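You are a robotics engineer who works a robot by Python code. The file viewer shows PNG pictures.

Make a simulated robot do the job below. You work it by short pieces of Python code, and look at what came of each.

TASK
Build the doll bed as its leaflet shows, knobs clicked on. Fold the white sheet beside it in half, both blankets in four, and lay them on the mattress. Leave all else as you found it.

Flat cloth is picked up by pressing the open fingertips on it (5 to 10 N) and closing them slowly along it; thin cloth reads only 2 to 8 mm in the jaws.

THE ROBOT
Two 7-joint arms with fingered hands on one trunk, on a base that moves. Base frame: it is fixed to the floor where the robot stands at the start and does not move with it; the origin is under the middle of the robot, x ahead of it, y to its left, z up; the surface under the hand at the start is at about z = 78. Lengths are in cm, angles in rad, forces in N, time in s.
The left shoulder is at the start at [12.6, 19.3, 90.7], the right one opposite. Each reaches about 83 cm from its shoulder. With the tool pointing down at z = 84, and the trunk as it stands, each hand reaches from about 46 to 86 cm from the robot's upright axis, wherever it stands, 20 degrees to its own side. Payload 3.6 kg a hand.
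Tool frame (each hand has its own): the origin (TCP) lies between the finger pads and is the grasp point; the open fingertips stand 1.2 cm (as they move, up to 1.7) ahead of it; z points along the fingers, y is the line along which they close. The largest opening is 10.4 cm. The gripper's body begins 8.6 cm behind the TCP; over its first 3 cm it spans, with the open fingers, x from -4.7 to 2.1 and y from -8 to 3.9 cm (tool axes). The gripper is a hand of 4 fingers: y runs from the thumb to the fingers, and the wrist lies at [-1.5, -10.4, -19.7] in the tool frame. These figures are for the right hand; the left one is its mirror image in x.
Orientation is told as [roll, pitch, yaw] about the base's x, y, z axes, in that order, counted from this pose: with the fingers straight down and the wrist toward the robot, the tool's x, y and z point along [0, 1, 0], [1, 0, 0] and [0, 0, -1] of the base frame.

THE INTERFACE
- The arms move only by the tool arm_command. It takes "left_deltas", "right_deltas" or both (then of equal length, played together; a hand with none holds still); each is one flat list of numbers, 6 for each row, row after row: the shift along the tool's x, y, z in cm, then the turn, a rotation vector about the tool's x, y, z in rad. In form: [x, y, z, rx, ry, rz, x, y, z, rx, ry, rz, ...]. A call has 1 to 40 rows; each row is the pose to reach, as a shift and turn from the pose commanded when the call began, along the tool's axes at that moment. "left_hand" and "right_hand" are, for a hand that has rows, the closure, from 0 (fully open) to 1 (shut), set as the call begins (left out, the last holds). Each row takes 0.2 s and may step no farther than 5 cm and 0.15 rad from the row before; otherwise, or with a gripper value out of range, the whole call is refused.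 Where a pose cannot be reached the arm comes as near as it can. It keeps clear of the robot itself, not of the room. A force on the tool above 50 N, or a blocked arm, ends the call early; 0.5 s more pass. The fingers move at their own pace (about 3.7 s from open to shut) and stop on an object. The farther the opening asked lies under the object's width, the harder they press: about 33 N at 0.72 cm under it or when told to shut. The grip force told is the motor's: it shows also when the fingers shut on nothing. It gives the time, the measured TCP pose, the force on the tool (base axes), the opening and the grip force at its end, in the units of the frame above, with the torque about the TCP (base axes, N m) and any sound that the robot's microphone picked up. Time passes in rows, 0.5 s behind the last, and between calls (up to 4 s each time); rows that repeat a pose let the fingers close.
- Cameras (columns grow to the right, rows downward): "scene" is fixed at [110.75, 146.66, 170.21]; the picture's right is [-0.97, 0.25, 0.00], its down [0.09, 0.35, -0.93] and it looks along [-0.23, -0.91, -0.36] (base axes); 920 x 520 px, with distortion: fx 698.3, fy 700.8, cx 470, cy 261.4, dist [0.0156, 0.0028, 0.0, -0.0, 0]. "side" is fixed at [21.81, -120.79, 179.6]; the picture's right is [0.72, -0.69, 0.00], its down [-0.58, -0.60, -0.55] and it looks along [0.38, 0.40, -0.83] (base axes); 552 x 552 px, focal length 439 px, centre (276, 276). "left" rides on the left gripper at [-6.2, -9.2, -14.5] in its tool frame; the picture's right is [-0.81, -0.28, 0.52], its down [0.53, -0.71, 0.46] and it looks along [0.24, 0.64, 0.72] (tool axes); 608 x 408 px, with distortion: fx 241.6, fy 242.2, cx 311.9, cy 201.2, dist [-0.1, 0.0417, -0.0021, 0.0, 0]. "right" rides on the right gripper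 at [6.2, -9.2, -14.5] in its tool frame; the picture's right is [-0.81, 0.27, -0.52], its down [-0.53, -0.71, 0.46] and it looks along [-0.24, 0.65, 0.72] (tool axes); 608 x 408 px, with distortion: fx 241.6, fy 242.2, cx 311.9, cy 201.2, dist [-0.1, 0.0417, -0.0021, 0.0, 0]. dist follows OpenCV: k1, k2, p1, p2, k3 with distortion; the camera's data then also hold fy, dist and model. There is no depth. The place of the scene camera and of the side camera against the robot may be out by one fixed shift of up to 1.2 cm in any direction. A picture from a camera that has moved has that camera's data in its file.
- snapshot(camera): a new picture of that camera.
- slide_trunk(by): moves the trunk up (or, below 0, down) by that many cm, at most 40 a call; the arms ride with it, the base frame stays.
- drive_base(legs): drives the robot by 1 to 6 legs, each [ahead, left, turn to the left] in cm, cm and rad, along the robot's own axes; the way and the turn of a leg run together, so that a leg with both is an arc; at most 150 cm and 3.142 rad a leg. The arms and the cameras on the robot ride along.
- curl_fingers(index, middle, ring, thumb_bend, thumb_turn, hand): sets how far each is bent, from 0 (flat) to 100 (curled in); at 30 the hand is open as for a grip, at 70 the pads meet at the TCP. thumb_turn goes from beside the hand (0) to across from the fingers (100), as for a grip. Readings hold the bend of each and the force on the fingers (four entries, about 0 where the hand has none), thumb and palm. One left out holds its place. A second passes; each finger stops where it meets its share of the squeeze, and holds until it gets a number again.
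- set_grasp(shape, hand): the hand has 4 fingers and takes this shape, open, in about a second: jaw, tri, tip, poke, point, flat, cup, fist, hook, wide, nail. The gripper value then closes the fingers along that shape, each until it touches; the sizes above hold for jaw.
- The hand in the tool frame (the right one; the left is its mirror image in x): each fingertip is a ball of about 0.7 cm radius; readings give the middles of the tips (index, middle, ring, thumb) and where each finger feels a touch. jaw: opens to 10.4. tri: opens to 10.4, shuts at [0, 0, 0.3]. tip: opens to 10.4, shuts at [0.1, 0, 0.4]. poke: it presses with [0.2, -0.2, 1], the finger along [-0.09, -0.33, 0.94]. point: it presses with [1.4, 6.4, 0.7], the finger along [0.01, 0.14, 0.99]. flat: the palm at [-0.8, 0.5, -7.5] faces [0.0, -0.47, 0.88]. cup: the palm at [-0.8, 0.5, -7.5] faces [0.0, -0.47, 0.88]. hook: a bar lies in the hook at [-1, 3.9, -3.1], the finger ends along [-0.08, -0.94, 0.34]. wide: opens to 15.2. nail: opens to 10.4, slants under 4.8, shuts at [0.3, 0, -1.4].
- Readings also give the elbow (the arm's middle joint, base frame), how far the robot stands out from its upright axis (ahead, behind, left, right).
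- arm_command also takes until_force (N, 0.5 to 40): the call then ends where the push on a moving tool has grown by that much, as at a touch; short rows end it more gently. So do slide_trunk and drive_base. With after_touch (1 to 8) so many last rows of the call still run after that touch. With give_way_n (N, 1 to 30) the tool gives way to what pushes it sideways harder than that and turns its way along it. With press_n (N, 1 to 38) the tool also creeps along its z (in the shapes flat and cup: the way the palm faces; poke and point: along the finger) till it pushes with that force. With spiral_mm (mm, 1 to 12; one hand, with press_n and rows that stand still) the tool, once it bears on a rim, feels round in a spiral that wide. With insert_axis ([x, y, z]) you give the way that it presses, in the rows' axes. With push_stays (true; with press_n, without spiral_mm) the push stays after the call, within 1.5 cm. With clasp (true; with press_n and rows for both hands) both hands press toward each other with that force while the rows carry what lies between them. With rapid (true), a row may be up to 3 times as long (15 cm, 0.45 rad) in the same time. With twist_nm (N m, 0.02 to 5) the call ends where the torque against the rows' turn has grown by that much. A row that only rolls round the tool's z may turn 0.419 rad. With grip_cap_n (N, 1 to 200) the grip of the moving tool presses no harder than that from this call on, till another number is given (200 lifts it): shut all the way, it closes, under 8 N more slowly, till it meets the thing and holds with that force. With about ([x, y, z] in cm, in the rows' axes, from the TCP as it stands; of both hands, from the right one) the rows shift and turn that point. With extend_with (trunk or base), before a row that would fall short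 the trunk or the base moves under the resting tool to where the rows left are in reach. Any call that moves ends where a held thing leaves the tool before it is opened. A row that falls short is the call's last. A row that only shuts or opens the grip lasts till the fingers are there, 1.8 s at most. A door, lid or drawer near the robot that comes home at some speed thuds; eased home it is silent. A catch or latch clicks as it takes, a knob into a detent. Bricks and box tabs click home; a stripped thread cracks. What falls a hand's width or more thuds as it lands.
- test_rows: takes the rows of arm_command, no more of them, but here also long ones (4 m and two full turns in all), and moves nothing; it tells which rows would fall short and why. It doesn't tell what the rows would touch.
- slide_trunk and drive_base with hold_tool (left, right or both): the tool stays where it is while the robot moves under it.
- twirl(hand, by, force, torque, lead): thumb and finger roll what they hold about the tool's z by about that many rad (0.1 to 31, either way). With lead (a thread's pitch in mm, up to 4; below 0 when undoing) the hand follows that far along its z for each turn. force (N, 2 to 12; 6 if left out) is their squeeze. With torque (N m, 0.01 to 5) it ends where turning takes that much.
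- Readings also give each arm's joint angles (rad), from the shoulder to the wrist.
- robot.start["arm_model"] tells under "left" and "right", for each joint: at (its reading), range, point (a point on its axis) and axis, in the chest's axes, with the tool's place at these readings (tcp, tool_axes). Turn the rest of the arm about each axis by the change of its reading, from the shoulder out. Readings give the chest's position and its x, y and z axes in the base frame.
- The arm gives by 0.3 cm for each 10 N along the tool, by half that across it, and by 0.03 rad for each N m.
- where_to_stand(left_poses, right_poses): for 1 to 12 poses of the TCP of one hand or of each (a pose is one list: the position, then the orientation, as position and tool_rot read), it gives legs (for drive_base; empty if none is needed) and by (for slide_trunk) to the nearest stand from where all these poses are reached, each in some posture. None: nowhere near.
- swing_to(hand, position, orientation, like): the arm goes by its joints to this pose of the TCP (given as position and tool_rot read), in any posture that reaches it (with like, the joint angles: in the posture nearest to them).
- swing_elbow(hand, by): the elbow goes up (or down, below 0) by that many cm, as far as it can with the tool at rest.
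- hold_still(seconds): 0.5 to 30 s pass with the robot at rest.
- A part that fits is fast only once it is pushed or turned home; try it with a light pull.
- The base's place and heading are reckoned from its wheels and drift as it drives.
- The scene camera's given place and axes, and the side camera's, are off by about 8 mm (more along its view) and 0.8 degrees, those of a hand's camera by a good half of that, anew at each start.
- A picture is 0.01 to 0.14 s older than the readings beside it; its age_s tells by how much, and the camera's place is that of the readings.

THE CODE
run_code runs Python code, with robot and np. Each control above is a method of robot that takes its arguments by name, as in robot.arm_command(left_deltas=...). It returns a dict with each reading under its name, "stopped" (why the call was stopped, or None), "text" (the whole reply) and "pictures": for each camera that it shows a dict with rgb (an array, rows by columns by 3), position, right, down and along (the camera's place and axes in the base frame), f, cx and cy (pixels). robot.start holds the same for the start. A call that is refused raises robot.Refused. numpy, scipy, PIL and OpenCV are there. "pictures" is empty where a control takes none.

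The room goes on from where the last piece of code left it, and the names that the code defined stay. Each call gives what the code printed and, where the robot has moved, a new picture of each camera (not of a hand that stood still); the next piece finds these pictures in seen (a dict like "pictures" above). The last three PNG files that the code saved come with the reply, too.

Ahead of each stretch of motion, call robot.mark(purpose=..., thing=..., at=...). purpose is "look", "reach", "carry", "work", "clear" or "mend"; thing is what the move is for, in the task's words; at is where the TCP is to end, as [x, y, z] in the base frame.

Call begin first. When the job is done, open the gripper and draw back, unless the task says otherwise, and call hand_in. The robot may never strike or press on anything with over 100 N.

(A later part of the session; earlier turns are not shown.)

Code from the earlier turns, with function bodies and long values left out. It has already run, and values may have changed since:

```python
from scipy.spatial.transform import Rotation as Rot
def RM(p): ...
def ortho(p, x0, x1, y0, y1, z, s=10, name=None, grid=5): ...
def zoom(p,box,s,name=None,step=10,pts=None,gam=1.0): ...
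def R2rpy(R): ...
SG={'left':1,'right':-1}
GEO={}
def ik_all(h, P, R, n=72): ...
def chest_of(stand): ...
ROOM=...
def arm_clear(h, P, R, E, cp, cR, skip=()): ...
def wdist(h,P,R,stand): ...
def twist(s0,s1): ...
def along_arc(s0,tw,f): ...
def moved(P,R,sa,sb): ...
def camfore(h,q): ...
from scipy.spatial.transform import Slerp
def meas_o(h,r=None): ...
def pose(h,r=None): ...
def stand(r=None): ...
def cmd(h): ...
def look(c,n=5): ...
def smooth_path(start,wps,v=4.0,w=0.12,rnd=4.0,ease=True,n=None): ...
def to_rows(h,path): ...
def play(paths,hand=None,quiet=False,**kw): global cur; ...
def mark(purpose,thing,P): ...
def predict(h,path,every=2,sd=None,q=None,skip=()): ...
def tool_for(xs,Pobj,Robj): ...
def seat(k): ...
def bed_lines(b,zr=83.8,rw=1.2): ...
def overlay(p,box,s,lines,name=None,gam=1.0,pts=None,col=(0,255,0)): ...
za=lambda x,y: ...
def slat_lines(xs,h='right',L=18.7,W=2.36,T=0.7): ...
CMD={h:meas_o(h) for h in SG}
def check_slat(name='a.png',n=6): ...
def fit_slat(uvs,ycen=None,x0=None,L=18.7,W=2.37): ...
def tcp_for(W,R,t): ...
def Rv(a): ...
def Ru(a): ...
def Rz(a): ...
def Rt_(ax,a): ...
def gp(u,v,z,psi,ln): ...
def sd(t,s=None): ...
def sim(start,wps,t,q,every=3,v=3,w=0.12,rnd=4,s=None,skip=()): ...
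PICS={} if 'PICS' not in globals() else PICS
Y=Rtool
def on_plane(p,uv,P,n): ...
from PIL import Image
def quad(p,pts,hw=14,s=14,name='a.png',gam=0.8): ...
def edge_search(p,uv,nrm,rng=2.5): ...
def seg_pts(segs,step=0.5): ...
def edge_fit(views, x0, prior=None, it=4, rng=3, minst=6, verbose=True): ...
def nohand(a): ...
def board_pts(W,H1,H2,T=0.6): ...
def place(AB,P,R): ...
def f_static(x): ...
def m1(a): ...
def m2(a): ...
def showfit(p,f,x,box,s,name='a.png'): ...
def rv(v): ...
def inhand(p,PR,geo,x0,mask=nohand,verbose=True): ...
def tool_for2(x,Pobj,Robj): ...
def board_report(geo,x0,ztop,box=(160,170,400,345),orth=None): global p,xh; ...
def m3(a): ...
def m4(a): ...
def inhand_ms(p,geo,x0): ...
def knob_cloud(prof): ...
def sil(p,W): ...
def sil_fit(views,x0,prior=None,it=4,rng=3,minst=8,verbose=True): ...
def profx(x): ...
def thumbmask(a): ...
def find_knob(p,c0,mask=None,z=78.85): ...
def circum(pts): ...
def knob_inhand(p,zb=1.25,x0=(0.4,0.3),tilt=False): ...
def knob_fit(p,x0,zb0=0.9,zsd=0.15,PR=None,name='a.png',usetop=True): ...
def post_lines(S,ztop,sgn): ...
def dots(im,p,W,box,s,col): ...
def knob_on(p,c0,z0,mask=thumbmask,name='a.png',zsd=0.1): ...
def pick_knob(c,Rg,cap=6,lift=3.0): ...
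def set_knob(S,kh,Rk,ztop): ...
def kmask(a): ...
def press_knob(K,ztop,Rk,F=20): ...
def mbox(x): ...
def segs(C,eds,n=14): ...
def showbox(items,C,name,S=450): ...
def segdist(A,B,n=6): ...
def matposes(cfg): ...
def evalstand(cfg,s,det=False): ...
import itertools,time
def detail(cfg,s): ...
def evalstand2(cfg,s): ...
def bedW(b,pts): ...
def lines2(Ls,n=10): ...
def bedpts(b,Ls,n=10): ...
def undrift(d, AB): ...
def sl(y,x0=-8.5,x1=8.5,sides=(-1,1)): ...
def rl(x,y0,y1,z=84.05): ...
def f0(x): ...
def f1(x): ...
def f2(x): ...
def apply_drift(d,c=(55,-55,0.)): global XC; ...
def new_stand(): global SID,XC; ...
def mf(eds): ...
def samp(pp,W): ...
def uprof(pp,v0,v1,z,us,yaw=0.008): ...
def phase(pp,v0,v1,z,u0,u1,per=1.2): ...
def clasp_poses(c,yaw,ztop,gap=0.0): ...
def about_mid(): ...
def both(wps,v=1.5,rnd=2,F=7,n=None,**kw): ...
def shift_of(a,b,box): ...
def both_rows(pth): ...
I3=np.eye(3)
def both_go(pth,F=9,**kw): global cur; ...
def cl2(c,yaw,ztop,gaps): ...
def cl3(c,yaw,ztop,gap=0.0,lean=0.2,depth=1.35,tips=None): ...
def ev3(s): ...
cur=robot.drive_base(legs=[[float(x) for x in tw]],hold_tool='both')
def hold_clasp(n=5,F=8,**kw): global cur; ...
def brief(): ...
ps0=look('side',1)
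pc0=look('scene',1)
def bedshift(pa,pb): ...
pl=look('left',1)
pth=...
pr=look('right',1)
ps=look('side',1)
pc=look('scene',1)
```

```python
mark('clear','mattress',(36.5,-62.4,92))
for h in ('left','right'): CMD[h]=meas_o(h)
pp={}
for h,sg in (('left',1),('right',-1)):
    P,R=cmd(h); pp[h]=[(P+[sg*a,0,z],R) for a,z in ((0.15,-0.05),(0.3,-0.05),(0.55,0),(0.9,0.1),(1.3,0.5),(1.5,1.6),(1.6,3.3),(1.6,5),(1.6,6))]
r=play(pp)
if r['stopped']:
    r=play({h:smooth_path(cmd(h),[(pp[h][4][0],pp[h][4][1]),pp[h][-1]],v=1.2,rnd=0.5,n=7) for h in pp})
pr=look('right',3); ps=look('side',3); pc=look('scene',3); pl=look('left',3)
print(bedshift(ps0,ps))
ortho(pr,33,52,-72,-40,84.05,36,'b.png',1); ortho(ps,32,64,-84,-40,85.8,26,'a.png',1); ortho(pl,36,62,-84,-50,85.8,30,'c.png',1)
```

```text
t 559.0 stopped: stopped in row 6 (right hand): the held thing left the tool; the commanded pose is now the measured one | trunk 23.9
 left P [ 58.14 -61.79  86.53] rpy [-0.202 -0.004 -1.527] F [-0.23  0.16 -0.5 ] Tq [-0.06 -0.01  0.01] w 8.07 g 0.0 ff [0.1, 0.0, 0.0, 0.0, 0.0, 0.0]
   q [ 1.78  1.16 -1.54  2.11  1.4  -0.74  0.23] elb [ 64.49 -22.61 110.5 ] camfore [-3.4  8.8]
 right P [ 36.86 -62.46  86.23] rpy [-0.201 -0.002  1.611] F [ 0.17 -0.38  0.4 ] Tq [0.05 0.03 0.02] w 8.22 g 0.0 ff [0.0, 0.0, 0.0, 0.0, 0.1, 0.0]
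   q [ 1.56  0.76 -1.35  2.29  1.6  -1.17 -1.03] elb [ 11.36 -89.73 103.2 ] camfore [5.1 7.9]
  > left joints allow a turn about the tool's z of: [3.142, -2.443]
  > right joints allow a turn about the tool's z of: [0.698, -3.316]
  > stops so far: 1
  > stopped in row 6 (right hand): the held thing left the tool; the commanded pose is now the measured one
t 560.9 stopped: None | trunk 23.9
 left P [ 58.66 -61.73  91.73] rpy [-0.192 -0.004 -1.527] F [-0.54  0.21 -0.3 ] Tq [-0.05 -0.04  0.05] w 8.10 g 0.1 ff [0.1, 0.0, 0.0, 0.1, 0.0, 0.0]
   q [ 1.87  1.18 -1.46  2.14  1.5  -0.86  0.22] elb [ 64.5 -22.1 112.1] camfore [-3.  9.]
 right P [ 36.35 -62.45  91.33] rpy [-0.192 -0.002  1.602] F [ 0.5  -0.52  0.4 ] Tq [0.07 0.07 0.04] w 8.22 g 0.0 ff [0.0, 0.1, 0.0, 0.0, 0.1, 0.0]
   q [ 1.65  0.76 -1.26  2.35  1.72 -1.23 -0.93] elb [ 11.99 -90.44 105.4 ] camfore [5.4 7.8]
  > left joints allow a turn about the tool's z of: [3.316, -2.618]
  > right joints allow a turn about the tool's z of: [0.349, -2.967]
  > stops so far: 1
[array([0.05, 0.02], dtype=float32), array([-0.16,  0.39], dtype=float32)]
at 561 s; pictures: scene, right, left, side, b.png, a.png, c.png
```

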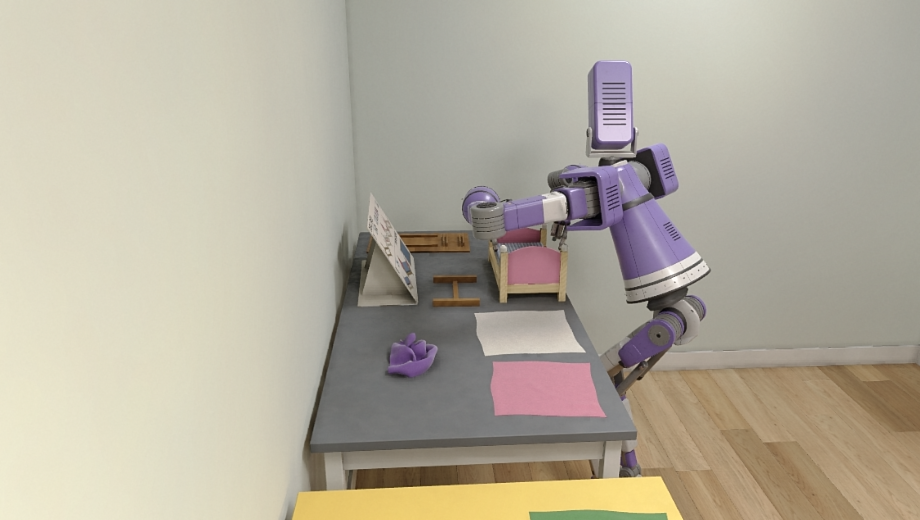

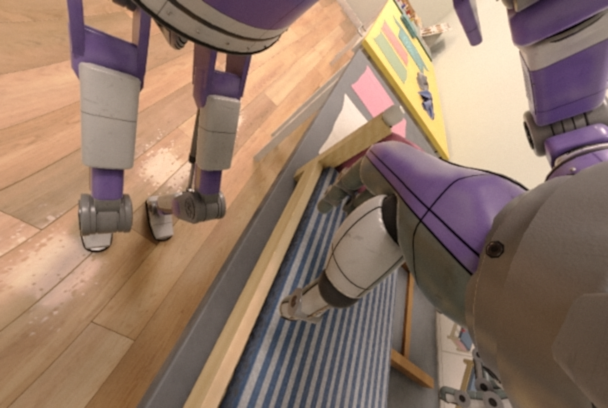

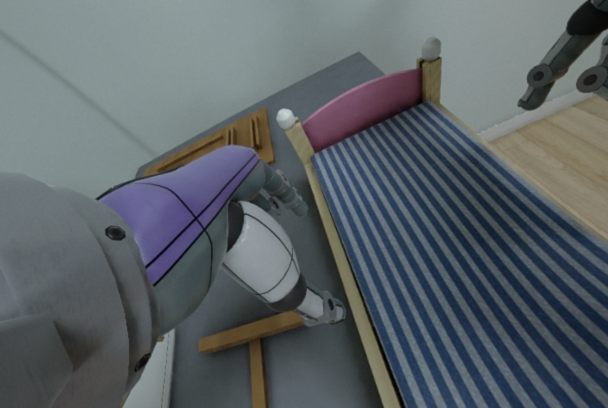

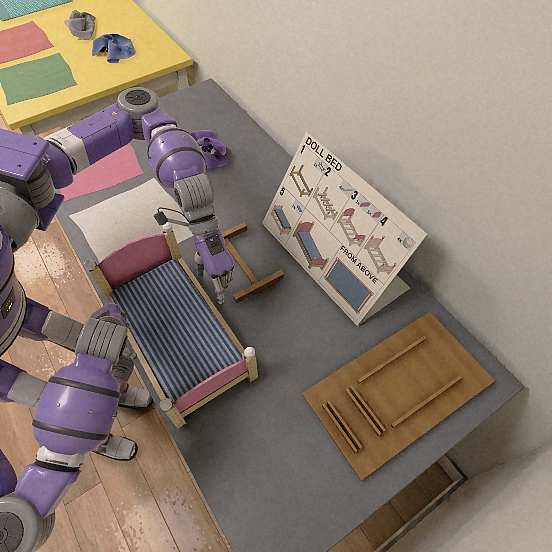

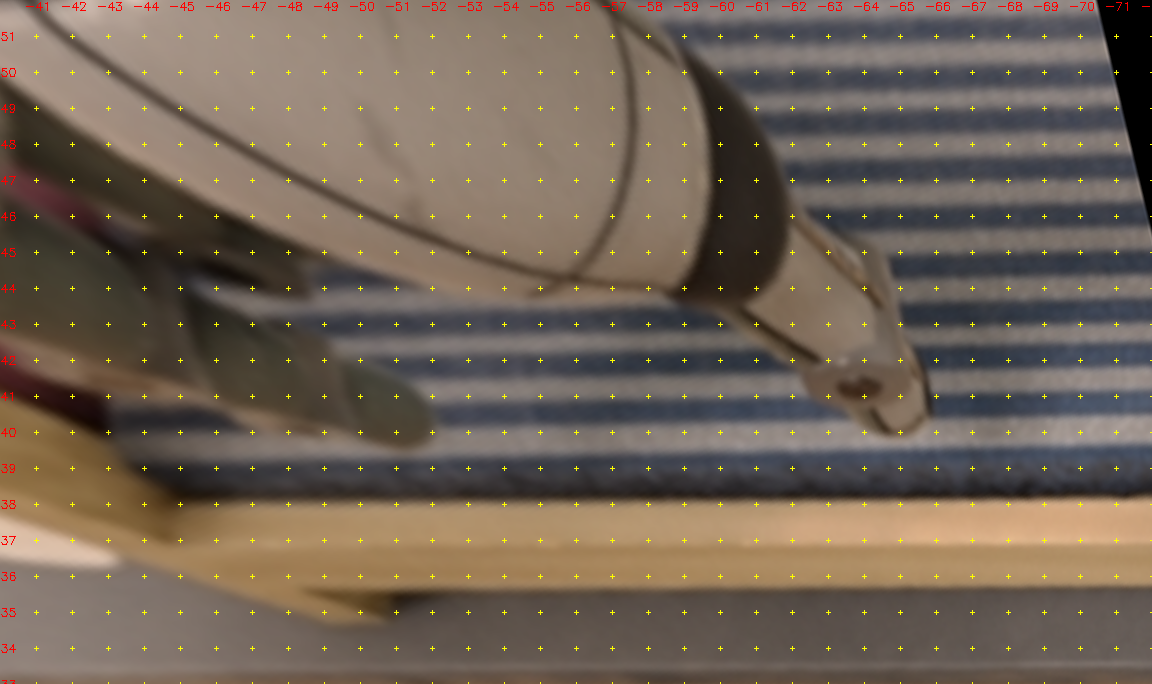

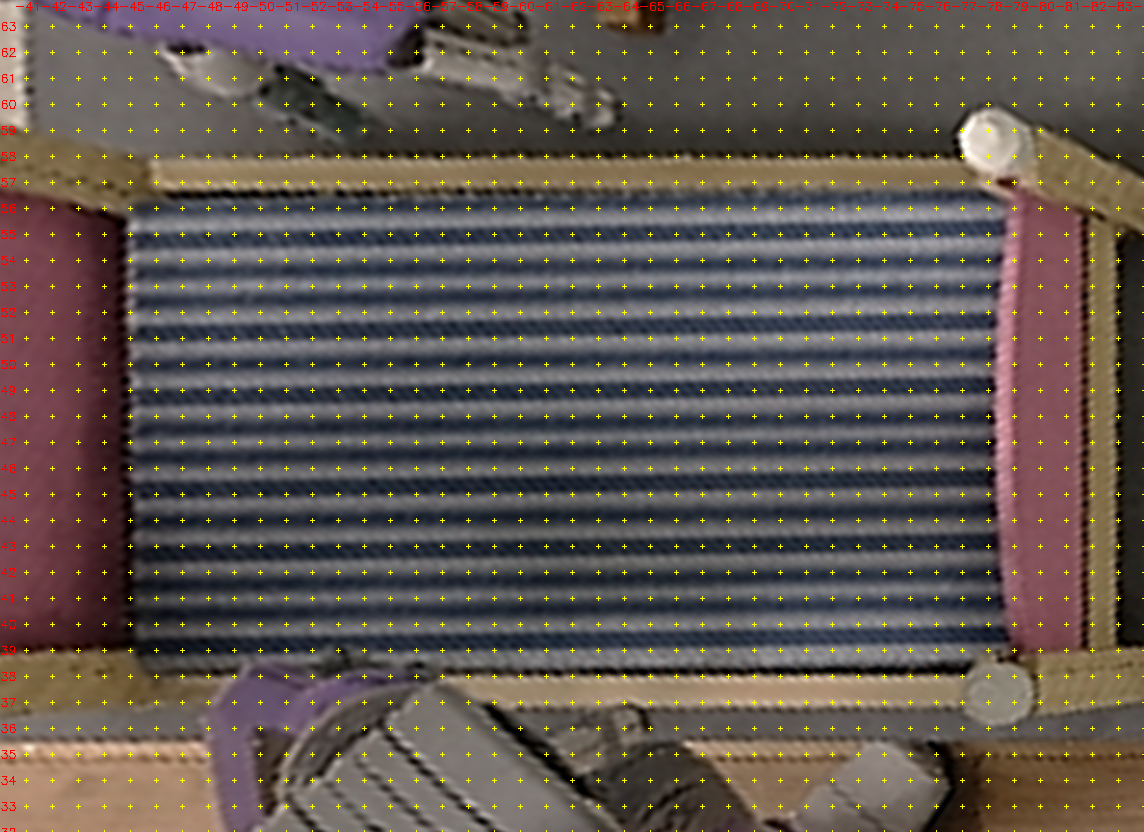

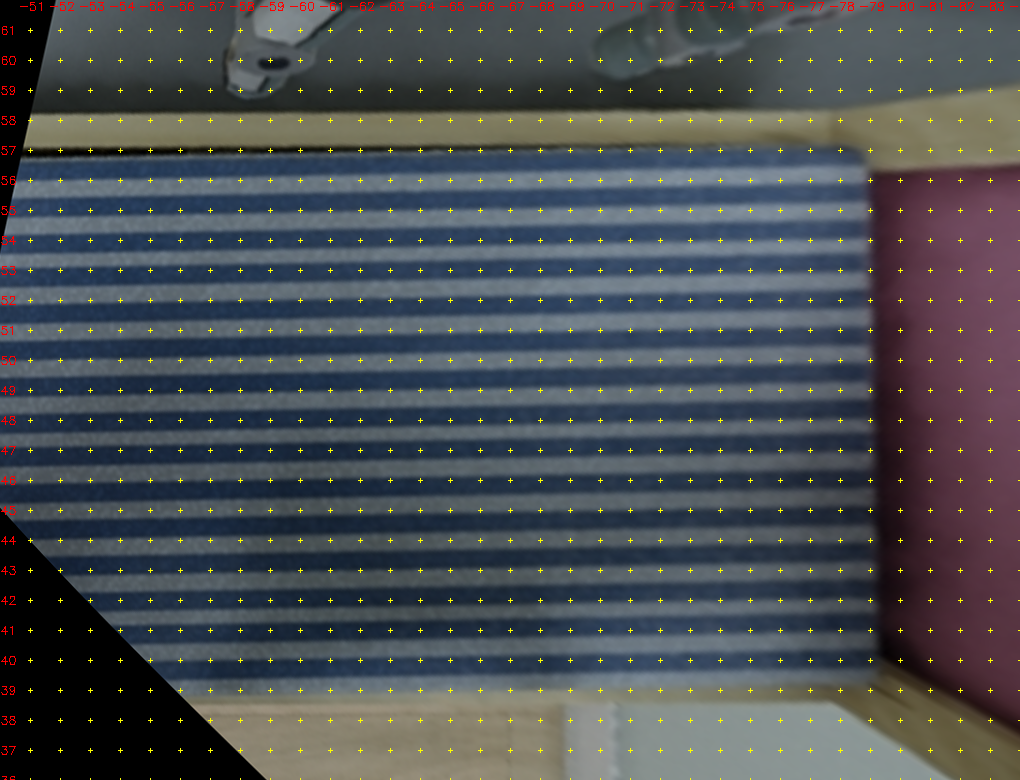

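```python
ROOM['mat']=([64,-64,77],[80,-40,80]); ROOM['bed']=([37,-82,77],[58.8,-42,85.8])
pc=look('scene',10); ps=look('side',10)
zoom(pc,(375,325,450,385),14,'a.png',gam=0.8)
zoom(PICS['m_s'],(175,120,240,180),16,'b.png',gam=0.8)
a=ortho(pc,32,100,-42,32,78.2,12,None,5)
Image.fromarray(a.astype(np.uint8)).save('c.png')
```

```text
at 561 s; pictures: a.png, b.png, c.png
```

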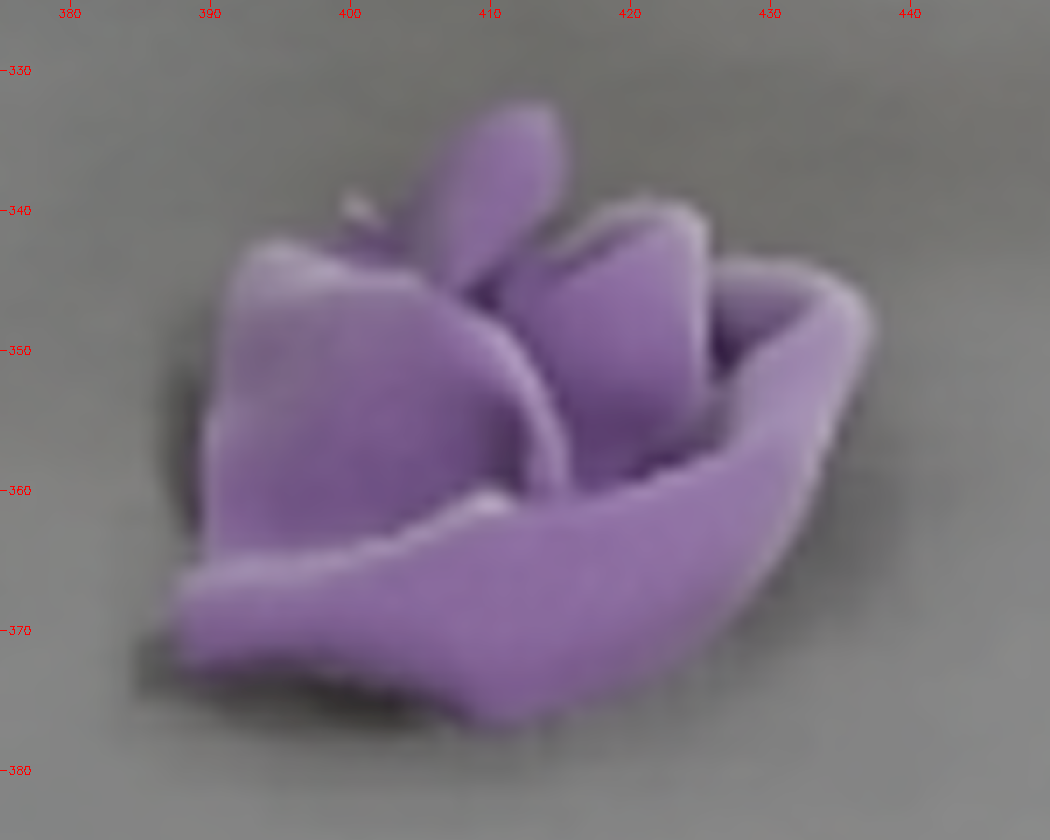

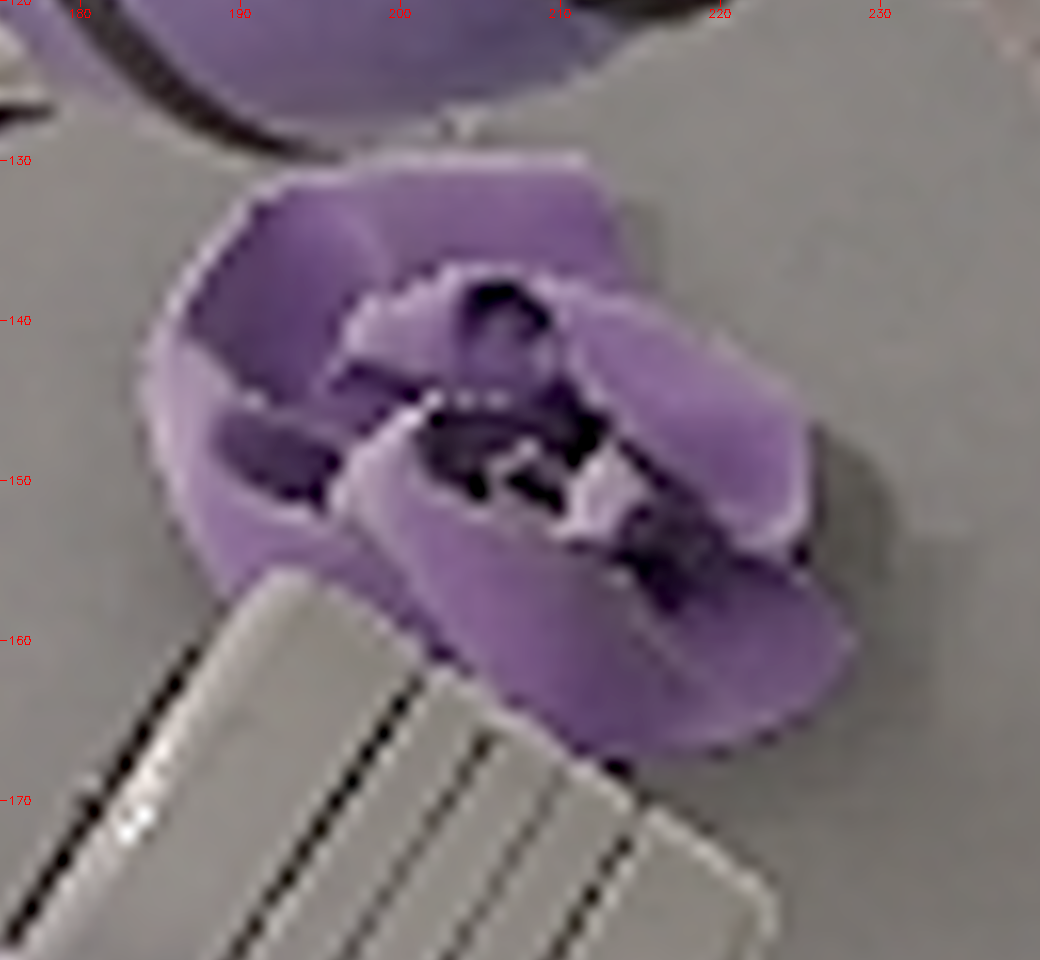

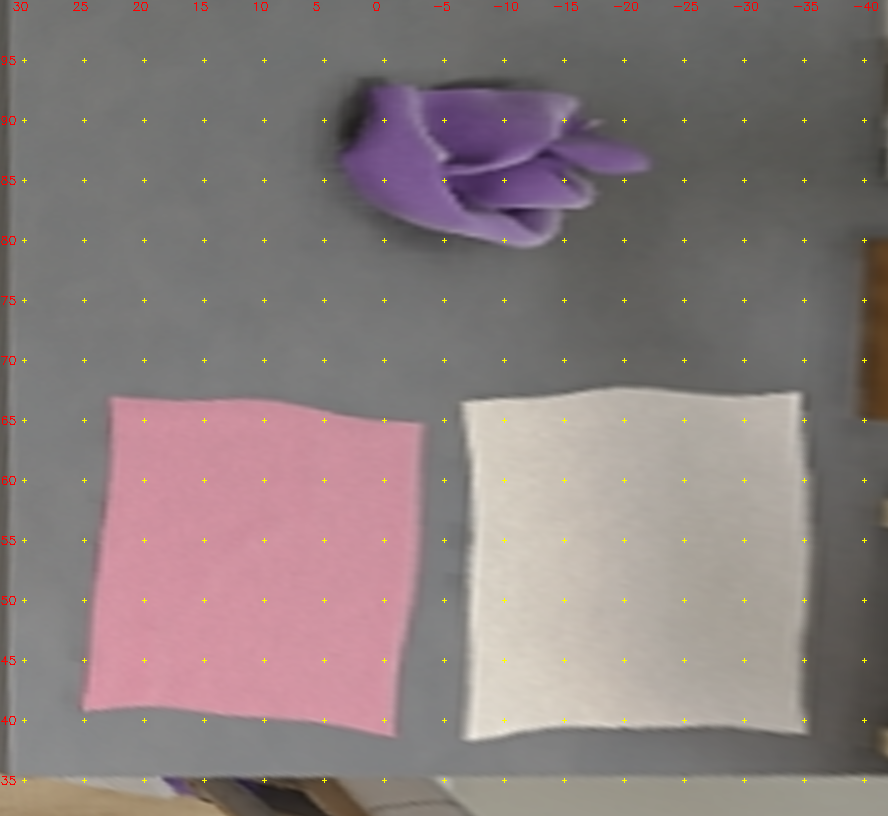

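```python
def simh(h,start,wps,s,q,every=4,v=3,w=0.12,skip=('table',)):
    path=smooth_path(start,[(np.array(P,float),R) for P,R in wps],v=v,w=w,rnd=0,ease=False)
    return predict(h,path,every=every,sd=s,q=q,skip=skip)
S1=stand()
for S3 in ((-8,-14,0,23.9),):
    print(S3)
    for h,vv in (('left',-11.7),('right',-30.9)):
        P,R=pose(h); up=(P+[0,0,11],R)
        q=simh(h,(P,R),[up],S1,np.array(cur[h+'_joint angles']),every=9)
        st_=moved(*up,S1,S3); print(h,'after drive',st_[0],R2rpy(st_[1]))
        q=simh(h,st_,[((50,vv,92),Y(0)),((53,vv,79),Y(0)),((53,vv,97),Y(0)),((50,vv,112),Y(0,0.4))],S3,q)
        S4=(S3[0],S3[1]-41,0,S3[3]); print('bed')
        q=simh(h,(np.array([50,vv-41,112.]),Y(0,0.4)),[((53,vv-41,98),Y(0,0.2)),((42,vv-41,88),Y(0,0.6))],S4,q)
```

```text
(-8, -14, 0, 23.9)
0 [ 58.66 -61.73  94.48] [ 1.91  1.19 -1.46  2.14  1.57 -0.91  0.22] elb [ 64.32 -22.07 113.38] room 10.4 self 16.5 dq 0.07 cam [-2.7  9.1]
3 [ 58.66 -61.73 102.73] [ 2.    1.16 -1.28  2.11  1.72 -1.12  0.25] elb [ 64.63 -22.84 115.18] room 15.8 self 15.8 dq 0.07 cam [-2.   9.3]
left after drive [ 36.14   0.3  102.73] [-0.19 -0.   -0.77]
0 [ 38.06  -1.36 101.24] [ 2.02  1.09 -1.35  2.11  1.56 -1.1   0.44] elb [ 15.88  31.55 115.16] room 44.2 self 15.5 dq 0.19 cam [-3.5  8.8]
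4 [45.77 -8.03 95.28] [ 2.01  0.7  -1.53  1.95  1.03 -1.23  1.11] elb [ 24.5   23.22 114.26] room 31.0 self 11.3 dq 0.14 cam [-7.3  6. ]
8 [ 51.2  -11.7   86.82] [ 1.9   0.43 -1.64  1.63  0.8  -1.26  1.36] elb [ 28.11  15.52 110.54] room 22.1 self 8.3 dq 0.05 cam [-8.3  4.5]
12 [ 53.   -11.7   82.78] [ 1.83  0.38 -1.66  1.49  0.74 -1.17  1.33] elb [ 28.11  14.19 108.28] room 22.0 self 8.1 dq 0.06 cam [-8.4  4.4]
16 [ 53.   -11.7   94.59] [ 2.05  0.41 -1.6   1.58  0.96 -1.31  1.26] elb [ 28.58  15.13 115.03] room 24.6 self 7.8 dq 0.06 cam [-7.8  5.4]
20 [ 51.16 -11.7  106.21] [ 2.22  0.48 -1.53  1.83  0.88 -1.46  1.37] elb [ 27.36  17.21 120.05] room 29.2 self 8.6 dq 0.07 cam [-7.7  5.5]
22 [ 50.  -11.7 112. ] [ 2.29  0.51 -1.48  1.94  0.81 -1.53  1.42] elb [ 26.66  17.82 122.11] room 31.8 self 8.9 dq 0.05 cam [-7.5  5.7]
bed
0 [ 50.61 -52.7  109.15] [ 2.24  0.5  -1.51  1.91  0.79 -1.5   1.42] elb [ 27.   -23.27 120.81] room 19.0 self 8.8 dq 0.04 cam [-7.7  5.5]
4 [ 52.8  -52.7   97.82] [ 2.07  0.47 -1.59  1.77  0.75 -1.35  1.4 ] elb [ 27.99 -24.25 115.45] room 10.3 self 8.4 dq 0.05 cam [-8.2  4.8]
8 [ 44.16 -52.7   89.96] [ 1.86  0.5  -1.85  2.17  0.07 -1.63  1.82] elb [ 26.82 -23.12 108.73] room 3.1 self 9.4 dq 0.18 cam [-7.7  5.4]
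9 [ 42.  -52.7  88. ] [ 1.8   0.47 -1.95  2.19 -0.1  -1.72  1.9 ] elb [ 26.7  -23.9  106.93] room 4.2 self 9.3 dq 0.17 cam [-7.2  6.2]
0 [ 36.35 -62.45  94.08] [ 1.69  0.75 -1.24  2.34  1.8  -1.24 -0.9 ] elb [ 12.45 -90.74 107.23] room 14.8 self 10.9 dq 0.08 cam [5.4 7.8]
3 [ 36.35 -62.45 102.33] [ 1.81  0.68 -1.05  2.31  2.   -1.37 -0.78] elb [ 14.84 -91.   110.5 ] room 20.0 self 7.9 dq 0.07 cam [5.8 7.5]
right after drive [ 20.37 -15.49 102.33] [-0.19 -0.    2.36]
0 [ 21.84 -16.26 101.82] [ 1.81  0.75 -1.06  2.31  1.97 -1.32 -0.74] elb [ 23.06 -52.64 110.61] room 14.4 self 8.8 dq 0.06 cam [5.4 7.8]
4 [ 27.74 -19.32  99.76] [ 1.79  0.94 -1.12  2.3   1.79 -1.16 -0.51] elb [ 18.98 -56.91 110.93] room 15.3 self 10.2 dq 0.07 cam [3.2 8.9]
8 [ 33.63 -22.39  97.71] [ 1.75  1.03 -1.17  2.25  1.53 -1.07 -0.14] elb [ 16.78 -58.6  110.78] room 14.2 self 12.6 dq 0.10 cam [0.4 9.5]
12 [ 39.53 -25.45  95.65] [ 1.72  1.02 -1.2   2.17  1.23 -1.08  0.31] elb [ 16.81 -58.45 110.07] room 12.3 self 15.0 dq 0.11 cam [-2.6  9.1]
16 [ 45.42 -28.52  93.6 ] [ 1.71  0.94 -1.22  2.03  0.97 -1.21  0.73] elb [ 18.7  -56.75 109.04] room 9.5 self 14.1 dq 0.10 cam [-5.1  8. ]
20 [ 50.59 -30.9   89.44] [ 1.66  0.81 -1.25  1.81  0.79 -1.29  0.99] elb [ 20.96 -53.98 107.07] room 5.1 self 12.9 dq 0.05 cam [-6.5  6.9]
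24 [ 53.   -30.9   80.02] [ 1.51  0.71 -1.28  1.58  0.65 -1.09  0.97] elb [ 21.11 -51.61 102.8 ] room -1.7 self 11.9 dq 0.03 cam [-6.9  6.5]
28 [ 53.   -30.9   91.76] [ 1.74  0.77 -1.26  1.71  0.86 -1.29  0.93] elb [ 22.35 -52.93 108.55] room 6.6 self 12.4 dq 0.06 cam [-6.2  7.2]
32 [ 51.73 -30.9  103.37] [ 1.93  0.85 -1.23  1.9   0.89 -1.4   1.  ] elb [ 21.49 -54.84 113.37] room 14.6 self 13.0 dq 0.08 cam [-6.2  7.2]
35 [ 50.  -30.9 112. ] [ 2.05  0.92 -1.19  2.07  0.82 -1.43  1.09] elb [ 19.94 -56.4  116.12] room 19.5 self 13.7 dq 0.05 cam [-6.5  6.9]
bed
0 [ 50.61 -71.9  109.15] [ 1.99  0.91 -1.19  2.05  0.8  -1.41  1.08] elb [ 20.17 -97.21 114.84] room 22.1 self 13.7 dq 0.06 cam [-6.6  6.8]
4 [ 52.8  -71.9   97.82] [ 1.78  0.85 -1.23  1.9   0.72 -1.3   1.04] elb [ 20.96 -95.87 109.97] room 14.2 self 13.2 dq 0.05 cam [-6.8  6.6]
8 [ 44.16 -71.9   89.96] [ 1.45  1.05 -1.42  2.31 -0.06 -1.26  1.51] elb [ 14.01 -99.86 105.21] room 4.8 self 15.1 dq 0.23 cam [-8.8  3.5]
9 [ 42.  -71.9  88. ] [ 1.36  1.06 -1.49  2.34 -0.31 -1.28  1.62] elb [  12.61 -100.13  103.93] room 4.6 self 14.3 dq 0.24 cam [-8.9  3.1]
at 561 s; pictures: none, as the robot has not moved
```

```python
def postures(h,P,R,s,q0=None,skip=('table',),zs=(100,104,108,112,116,120)):
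    cpos,cR=chest_of(s); P=np.array(P,float); Q,E=ik_all(h,cR.T@(P-cpos),cR.T@R,180)
    if len(Q)==0: print(h,'no ik',wdist(h,P,R,s)); return
    Ew=cpos+E@cR.T; room,slf=arm_clear(h,P,R,E,cpos,cR,skip); q0=np.array(cur[h+'_joint angles']) if q0 is None else q0
    out=SG[h]*((Ew-cpos)@cR)[:,1]
    for ez in zs:
        ok=(np.abs(Ew[:,2]-ez)<0.8)
        if not ok.any(): continue
        j=np.argmin(((Q-q0)**2).sum(1)+1e3*~ok)
        if ok[j]: print('  ',h,Ew[j],Q[j],'room %.1f self %.1f'%(room[j],slf[j]),np.round(camfore(h,Q[j]),1))
qn=np.array([1.8,0.7,-1.5,1.6,0.8,-1.1,1.0])
for s in ((-8,-14,0,23.9),(-7,-7,0,23.9),(-6,-4,-0.2,23.9)):
    print(s)
    postures('right',(53.3,-30.9,79),Y(0),s,qn,zs=(102,107,112)); postures('left',(52.8,-11.7,79),Y(0),s,qn,zs=(107,112))
```

```text
(-8, -14, 0, 23.9)
   right [ 21.17 -51.24 102.38] [ 1.5   0.7  -1.28  1.55  0.64 -1.07  0.97] room -2.3 self 11.8 [-7.   6.4]
   right [ 22.77 -51.68 106.67] [ 1.72  0.72 -1.6   1.55  0.72 -0.95  1.13] room -1.4 self 11.9 [-7.9  5.3]
   right [ 24.56 -50.82 111.54] [ 1.96  0.68 -1.97  1.55  0.8  -0.81  1.32] room 0.3 self 11.3 [-8.5  4.2]
   left [ 27.89  13.55 106.71] [ 1.78  0.36 -1.71  1.44  0.69 -1.1   1.37] room 22.0 self 8.0 [-8.6  3.9]
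   left [ 29.14  12.29 111.25] [ 1.96  0.31 -1.99  1.44  0.81 -0.97  1.53] room 22.0 self 7.0 [-9.1  2.5]
(-7, -7, 0, 23.9)
   right [ 18.6  -47.83 102.19] [ 1.4   0.84 -1.14  1.58  0.7  -1.    0.81] room -0.9 self 13.3 [-6.2  7.2]
   right [ 20.15 -48.57 106.55] [ 1.65  0.89 -1.51  1.58  0.77 -0.88  0.97] room -0.4 self 13.6 [-7.2  6.1]
   right [ 22.1  -48.03 111.5 ] [ 1.94  0.86 -1.94  1.58  0.82 -0.74  1.17] room 1.0 self 13.2 [-8.   5.1]
   left [ 29.95  14.69 106.71] [ 1.79  0.17 -1.74  1.33  0.71 -1.15  1.44] room 22.0 self 6.0 [-8.8  3.5]
   left [ 30.96  13.16 111.44] [ 1.97  0.11 -2.02  1.33  0.87 -1.    1.6 ] room 22.0 self 4.9 [-9.3  1.9]
(-6, -4, -0.2, 23.9)
   right [ 17.01 -44.83 102.68] [ 1.54  0.63 -1.29  1.41  0.78 -0.94  0.69] room 0.3 self 11.1 [-5.6  7.6]
   right [ 18.28 -45.52 106.62] [ 1.73  0.65 -1.6   1.41  0.87 -0.82  0.84] room 0.7 self 11.2 [-6.6  6.8]
   right [ 20.16 -44.92 111.63] [ 1.97  0.61 -1.98  1.41  0.96 -0.65  1.03] room 1.9 self 10.4 [-7.3  6. ]
   left [ 34.54  16.55 106.54] [ 1.78  0.38 -1.71  1.52  0.65 -1.26  1.58] room 22.0 self 8.2 [-8.9  3.2]
   left [ 35.61  14.96 111.33] [ 1.97  0.33 -1.99  1.52  0.79 -1.13  1.74] room 22.0 self 7.2 [-9.4  1.4]
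at 561 s; pictures: none, as the robot has not moved
```

```python
ROOM['pFL']=([36.8,-44.6,77],[38.6,-42.45,97.0]); ROOM['pBL']=([56.6,-44.6,77],[58.4,-42.45,97.0]); ROOM['hbd']=([39,-43.8,77],[56.5,-43.2,95.5]); ROOM['hbd2']=([43,-43.8,77],[52.5,-43.2,96.7])
def sc_ez(h,P,R,s,ez=(106,112),skip=('table',)):
    cpos,cR=chest_of(s); P=np.array(P,float); Q,E=ik_all(h,cR.T@(P-cpos),cR.T@R,90)
    if len(Q)==0: return -9
    Ew=cpos+E@cR.T; room,slf=arm_clear(h,P,R,E,cpos,cR,skip); rng=GEO[h]['rng']
    mg=np.minimum(Q-rng[:,0],rng[:,1]-Q); mg[:,3]=np.minimum(mg[:,3],Q[:,3]-0.4)
    sc=np.minimum(np.minimum(room,slf),mg.min(1)*15); ok=(Ew[:,2]>ez[0])&(Ew[:,2]<ez[1])
    return sc[ok].max() if ok.any() else -9
res=[]
for u,v,hd in itertools.product((-10,-6,-2,2,6),(-10,-4,2,8,14),(0.15,0,-0.15,-0.3,-0.45)):
    s=(u,v,hd,23.9); res.append((round(min(sc_ez('right',(53.3,-30.3,79),Y(0),s),sc_ez('left',(52.8,-11.7,79),Y(0),s)),1),s))
res.sort(reverse=True); print(res[:25])
```

```text
[(np.float64(6.1), (-6, 8, -0.45, 23.9)), (np.float64(6.0), (-2, 14, -0.45, 23.9)), (np.float64(5.9), (2, 14, -0.45, 23.9)), (np.float64(5.5), (-6, 8, -0.3, 23.9)), (np.float64(5.4), (6, 14, -0.45, 23.9)), (np.float64(5.4), (-2, 8, -0.45, 23.9)), (np.float64(5.4), (-10, 2, -0.3, 23.9)), (np.float64(5.3), (-10, 8, -0.3, 23.9)), (np.float64(5.2), (-6, 2, -0.45, 23.9)), (np.float64(5.0), (-2, 8, -0.3, 23.9)), (np.float64(4.8), (2, 8, -0.45, 23.9)), (np.float64(4.8), (-10, -4, -0.45, 23.9)), (np.float64(4.7), (-10, 2, -0.15, 23.9)), (np.float64(4.5), (-6, 2, -0.3, 23.9)), (np.float64(4.4), (2, 8, -0.3, 23.9)), (np.float64(4.4), (-10, -4, -0.3, 23.9)), (np.float64(4.3), (-2, 2, -0.45, 23.9)), (np.float64(4.2), (2, 14, -0.3, 23.9)), (np.float64(4.2), (-6, -4, -0.45, 23.9)), (np.float64(4.1), (6, 14, -0.3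, 23.9)), (np.float64(4.1), (6, 8, -0.45, 23.9)), (np.float64(4.1), (-2, 14, -0.3, 23.9)), (np.float64(4.1), (-2, 8, -0.15, 23.9)), (np.float64(3.9), (2, 8, -0.15, 23.9)), (np.float64(3.8), (6, 8, -0.3, 23.9))]
at 561 s; pictures: none, as the robot has not moved
```

```python
S1=stand(); S3=(-7,-1,-0.3,23.9)
hov={'left':(np.array([51,-11.7,103.]),Y(0)),'right':(np.array([51,-30.5,103.]),Y(0))}
rdy={h:moved(*hov[h],S3,S1) for h in hov}; pp={}
for h in hov:
    CMD[h]=meas_o(h); P,R=cmd(h)
    pp[h]=smooth_path((P,R),[(P+[0.5,-1,7],Slerp([0,1],Rot.from_matrix([R,rdy[h][1]]))(0.15).as_matrix()),rdy[h]],n=22,w=0.11)
    print(h,rdy[h][0]); predict(h,pp[h],every=7)
t=robot.test_rows(**{h+'_deltas':to_rows(h,pp[h]) for h in pp})['text']; print(t[:100])
tw=twist(S1,S3); print(tw)
for f in np.linspace(0,1,6):
    s=along_arc(S1,tw,f); print(np.round(s,2),[moved(*rdy[h],S1,s)[0] for h in rdy])
```

```text
left [ 64.13 -76.99 103.  ]
0 [ 58.68 -61.77  92.01] [ 1.82  1.18 -1.44  2.13  1.5  -0.88  0.22] elb [ 64.23 -22.11 112.09] room 9.2 self 16.4 dq 0.05 cam [-2.9  9. ]
7 [ 60.12 -65.48  99.56] [ 1.97  1.04 -1.34  2.14  1.32 -1.17  0.76] elb [ 65.59 -26.59 114.4 ] room 14.1 self 15.0 dq 0.08 cam [-5.4  7.8]
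14 [ 62.46 -72.18 101.56] [ 2.17  0.73 -1.52  1.95  1.13 -1.41  1.26] elb [ 65.81 -36.03 118.36] room 16.2 self 11.5 dq 0.06 cam [-7.5  5.8]
21 [ 64.13 -76.99 103.  ] [ 2.23  0.48 -1.57  1.69  1.1  -1.59  1.48] elb [ 63.75 -43.45 120.36] room 16.4 self 8.5 dq 0.01 cam [-7.4  5.8]
right [ 55.89 -93.89 103.  ]
0 [ 36.38 -62.49  91.66] [ 1.62  0.76 -1.26  2.34  1.73 -1.23 -0.92] elb [ 11.78 -90.37 105.66] room 13.1 self 11.4 dq 0.03 cam [5.3 7.8]
7 [ 40.97 -70.03  99.34] [ 1.81  0.89 -1.16  2.27  1.7  -1.14 -0.37] elb [  8.58 -91.73 111.  ] room 15.4 self 10.4 dq 0.06 cam [2.2 9.2]
14 [ 49.66 -83.92 101.47] [ 1.94  0.82 -1.25  1.9   1.4  -1.16  0.2 ] elb [ 11.13 -91.85 113.55] room 17.6 self 12.7 dq 0.08 cam [-1.6  9.3]
21 [ 55.89 -93.89 103.  ] [ 2.02  0.6  -1.27  1.47  1.18 -1.29  0.55] elb [ 17.93 -90.54 115.05] room 21.3 self 10.1 dq 0.01 cam [-3.6  8.8]
every row is in reach
left fingertips at the last pose, as now bent (base frame): [[54.1, -89.8, 102
[np.float64(-41.4213436728146), np.float64(23.688959149157206), np.float64(0.45370151885436555)]
[ 16.69 -41.95  -0.75] [array([ 64.13, -76.99, 103.  ]), array([ 55.89, -93.89, 103.  ])]
[ 13.48 -32.97  -0.66] [array([ 63.9 , -63.56, 103.  ]), array([ 57.23, -81.14, 103.  ])]
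[  9.47 -24.31  -0.57] [array([ 62.46, -50.21, 103.  ]), array([ 57.4 , -68.32, 103.  ])]
[  4.69 -16.05  -0.48] [array([ 59.81, -37.04, 103.  ]), array([ 56.42, -55.53, 103.  ])]
[-0.81 -8.26 -0.39] [array([ 55.98, -24.17, 103.  ]), array([ 54.28, -42.89, 103.  ])]
[-7.  -1.  -0.3] [array([ 51. , -11.7, 103. ]), array([ 51. , -30.5, 103. ])]
at 561 s; pictures: scene, side
```

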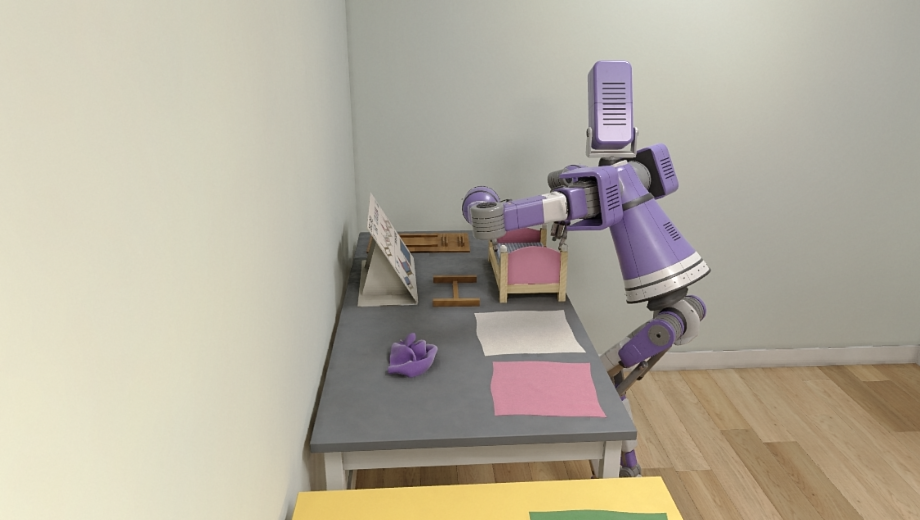

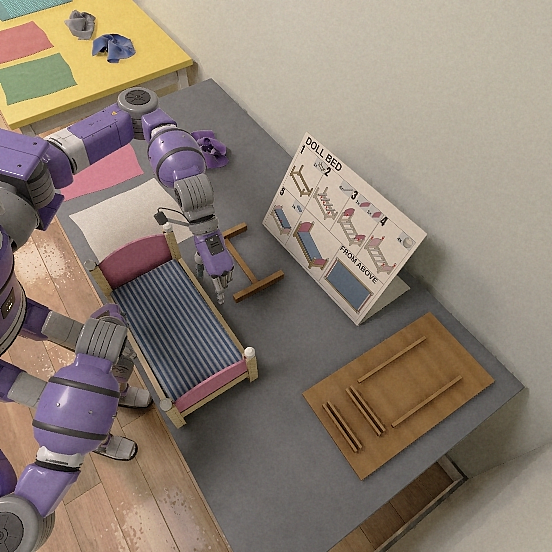

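```python
import inspect
print(stand())
print(pose('left')[0], pose('right')[0])
print(tw, S1, S3)
print({h:(len(pp[h]), pp[h][-1][0]) for h in pp})
p=look('side'); 
from PIL import Image
Image.fromarray(p['rgb'].astype(np.uint8)).resize((1104,1104)).save('side.png')
p=look('scene'); Image.fromarray(p['rgb'].astype(np.uint8)).save('scene.png')
```

```text
Rtool (yaw=0, lean=0, roll=0)
(np.float64(16.688860540461334), np.float64(-41.9504835192928), np.float64(-0.7537015188543655), 23.94999999999999)
[ 58.66 -61.73  91.73] [ 36.35 -62.45  91.33]
[np.float64(-41.4213436728146), np.float64(23.688959149157206), np.float64(0.45370151885436555)] (np.float64(16.688860540461334), np.float64(-41.9504835192928), np.float64(-0.7537015188543655), 23.94999999999999) (-7, -1, -0.3, 23.9)
{'left': (22, array([ 64.13, -76.99, 103.  ])), 'right': (22, array([ 55.89, -93.89, 103.  ]))}
at 561 s; pictures: side.png, scene.png
```

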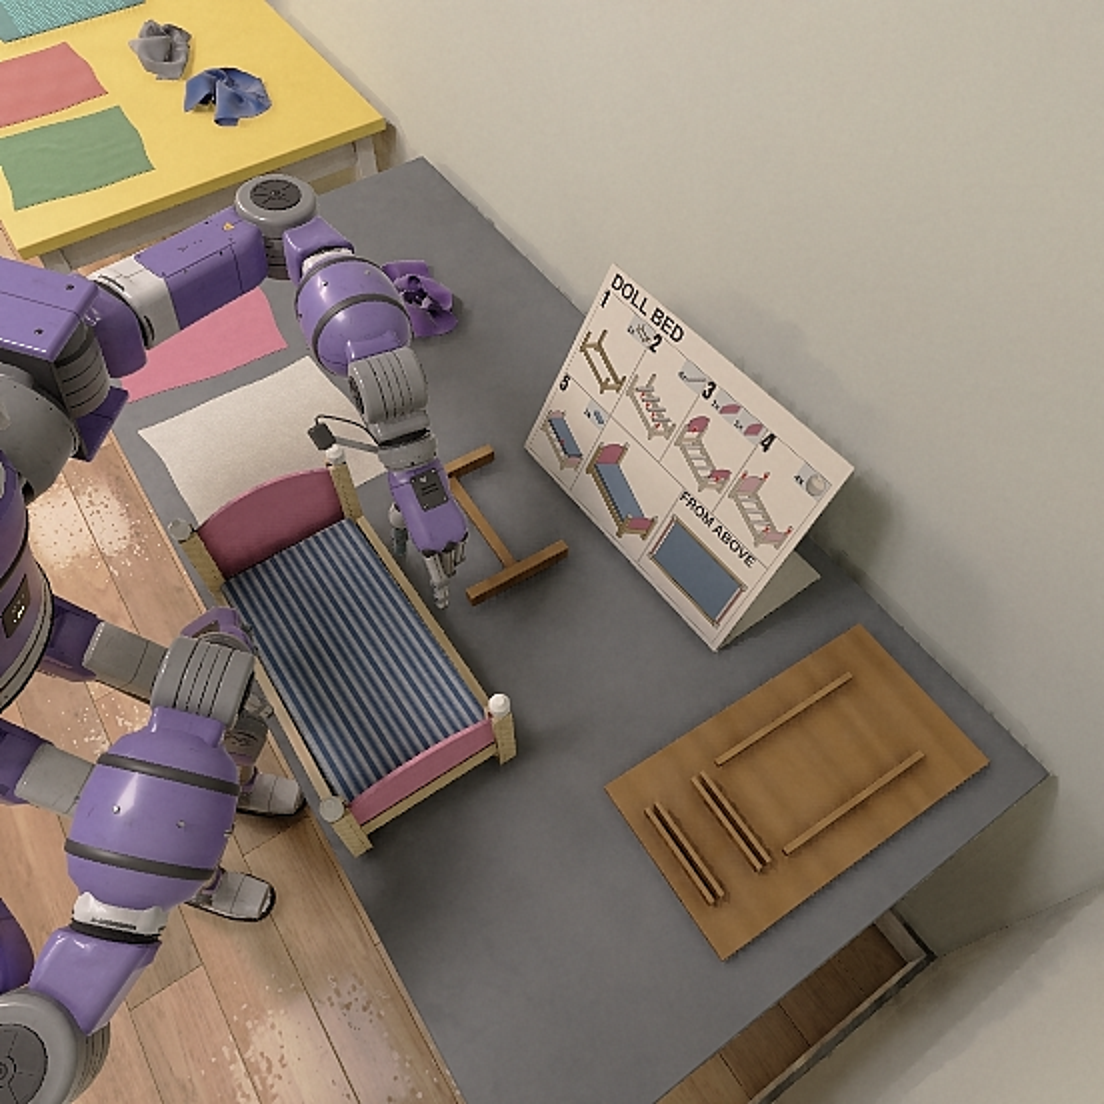

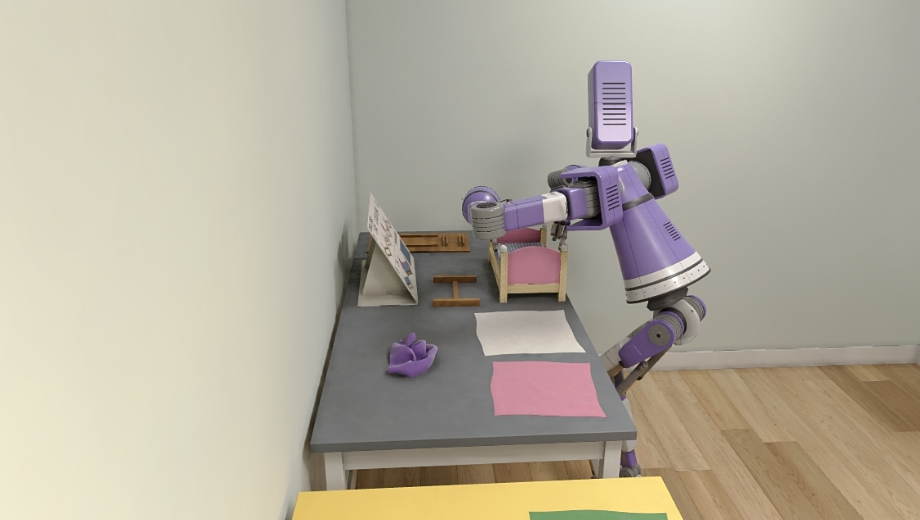

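```python
mark('reach','white sheet',(53,-21,80))
r=play(pp, grip_cap_n=200)
print(r['stopped'], r['text'][:600])
print(pose('left'), pose('right'))
```

```text
t 565.7 stopped: None | trunk 24.0
 left P [ 64.2  -77.01 102.96] rpy [-0.002  0.003 -0.454] F [-0.35  0.24 -0.3 ] Tq [-0.05 -0.05  0.  ] w 8.10 g 0.0 ff [0.0, 0.0, 0.0, 0.1, 0.0, 0.1]
   q [ 2.21  0.48 -1.49  1.69  1.05 -1.64  1.46] elb [ 64.17 -43.76 118.9 ] camfore [-7.1  6.3]
 right P [ 55.95 -93.89 102.99] rpy [ 0.003  0.    -0.452] F [ 0.13 -0.18  0.5 ] Tq [ 0.04  0.05 -0.01] w 8.22 g 0.1 ff [0.0, 0.0, 0.0, 0.0, 0.0, 0.0]
   q [ 2.02  0.6  -1.22  1.48  1.15 -1.32  0.55] elb [ 18.22 -90.71 114.2 ] camfore [-3.4  8.8]
  > left joints allow a turn about the tool's z of: [2.443, -1.571]
  > right joints allow a turn about the tool's z of: [1.396, -1.222]
  > stops so far: 1
None t: 565.7
left_position: [50.31, -87.1, 102.96]
left_tool_rot: [-0.002, 0.003, -0.62]
left_force: [-0.3, 0.3, -0.3]
left_torque: [-0.06, -0.04, 0.0]
left_width: 8.1
left_grip_force: 0.0
left_shape: tip
left_bend: [40.0, 93.0, 95.0, 38.0, 99.0]
left_finger forces: [0.0, 0.0, 0.0, 0.1, 0.0, 0.1]
left_fingertips: [[-0.01, 4.59, 0.35], [0.81, -0.44, -4.72], [2.51, -0.66, -5.59], [0.04, -4.68, 0.36]]
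left_joint angles: [2.21, 0.478, -1.492, 1.691, 1.054, -1.639, 1.461]
left_elbow: [55.79, -54.3, 118.9]
right_position: [39.38, -102.38, 102.99]
right_tool_rot: [0.003, 0.0, -0.618]
right_force: [0.1, -
(array([ 64.2 , -77.01, 102.96]), array([[ 0.44,  0.9 , -0.  ],
       [ 0.9 , -0.44, -0.  ],
       [-0.  , -0.  , -1.  ]])) (array([ 55.95, -93.89, 102.99]), array([[ 0.44,  0.9 ,  0.  ],
       [ 0.9 , -0.44,  0.  ],
       [ 0.  ,  0.  , -1.  ]]))
at 566 s; pictures: scene, right, left, side
```

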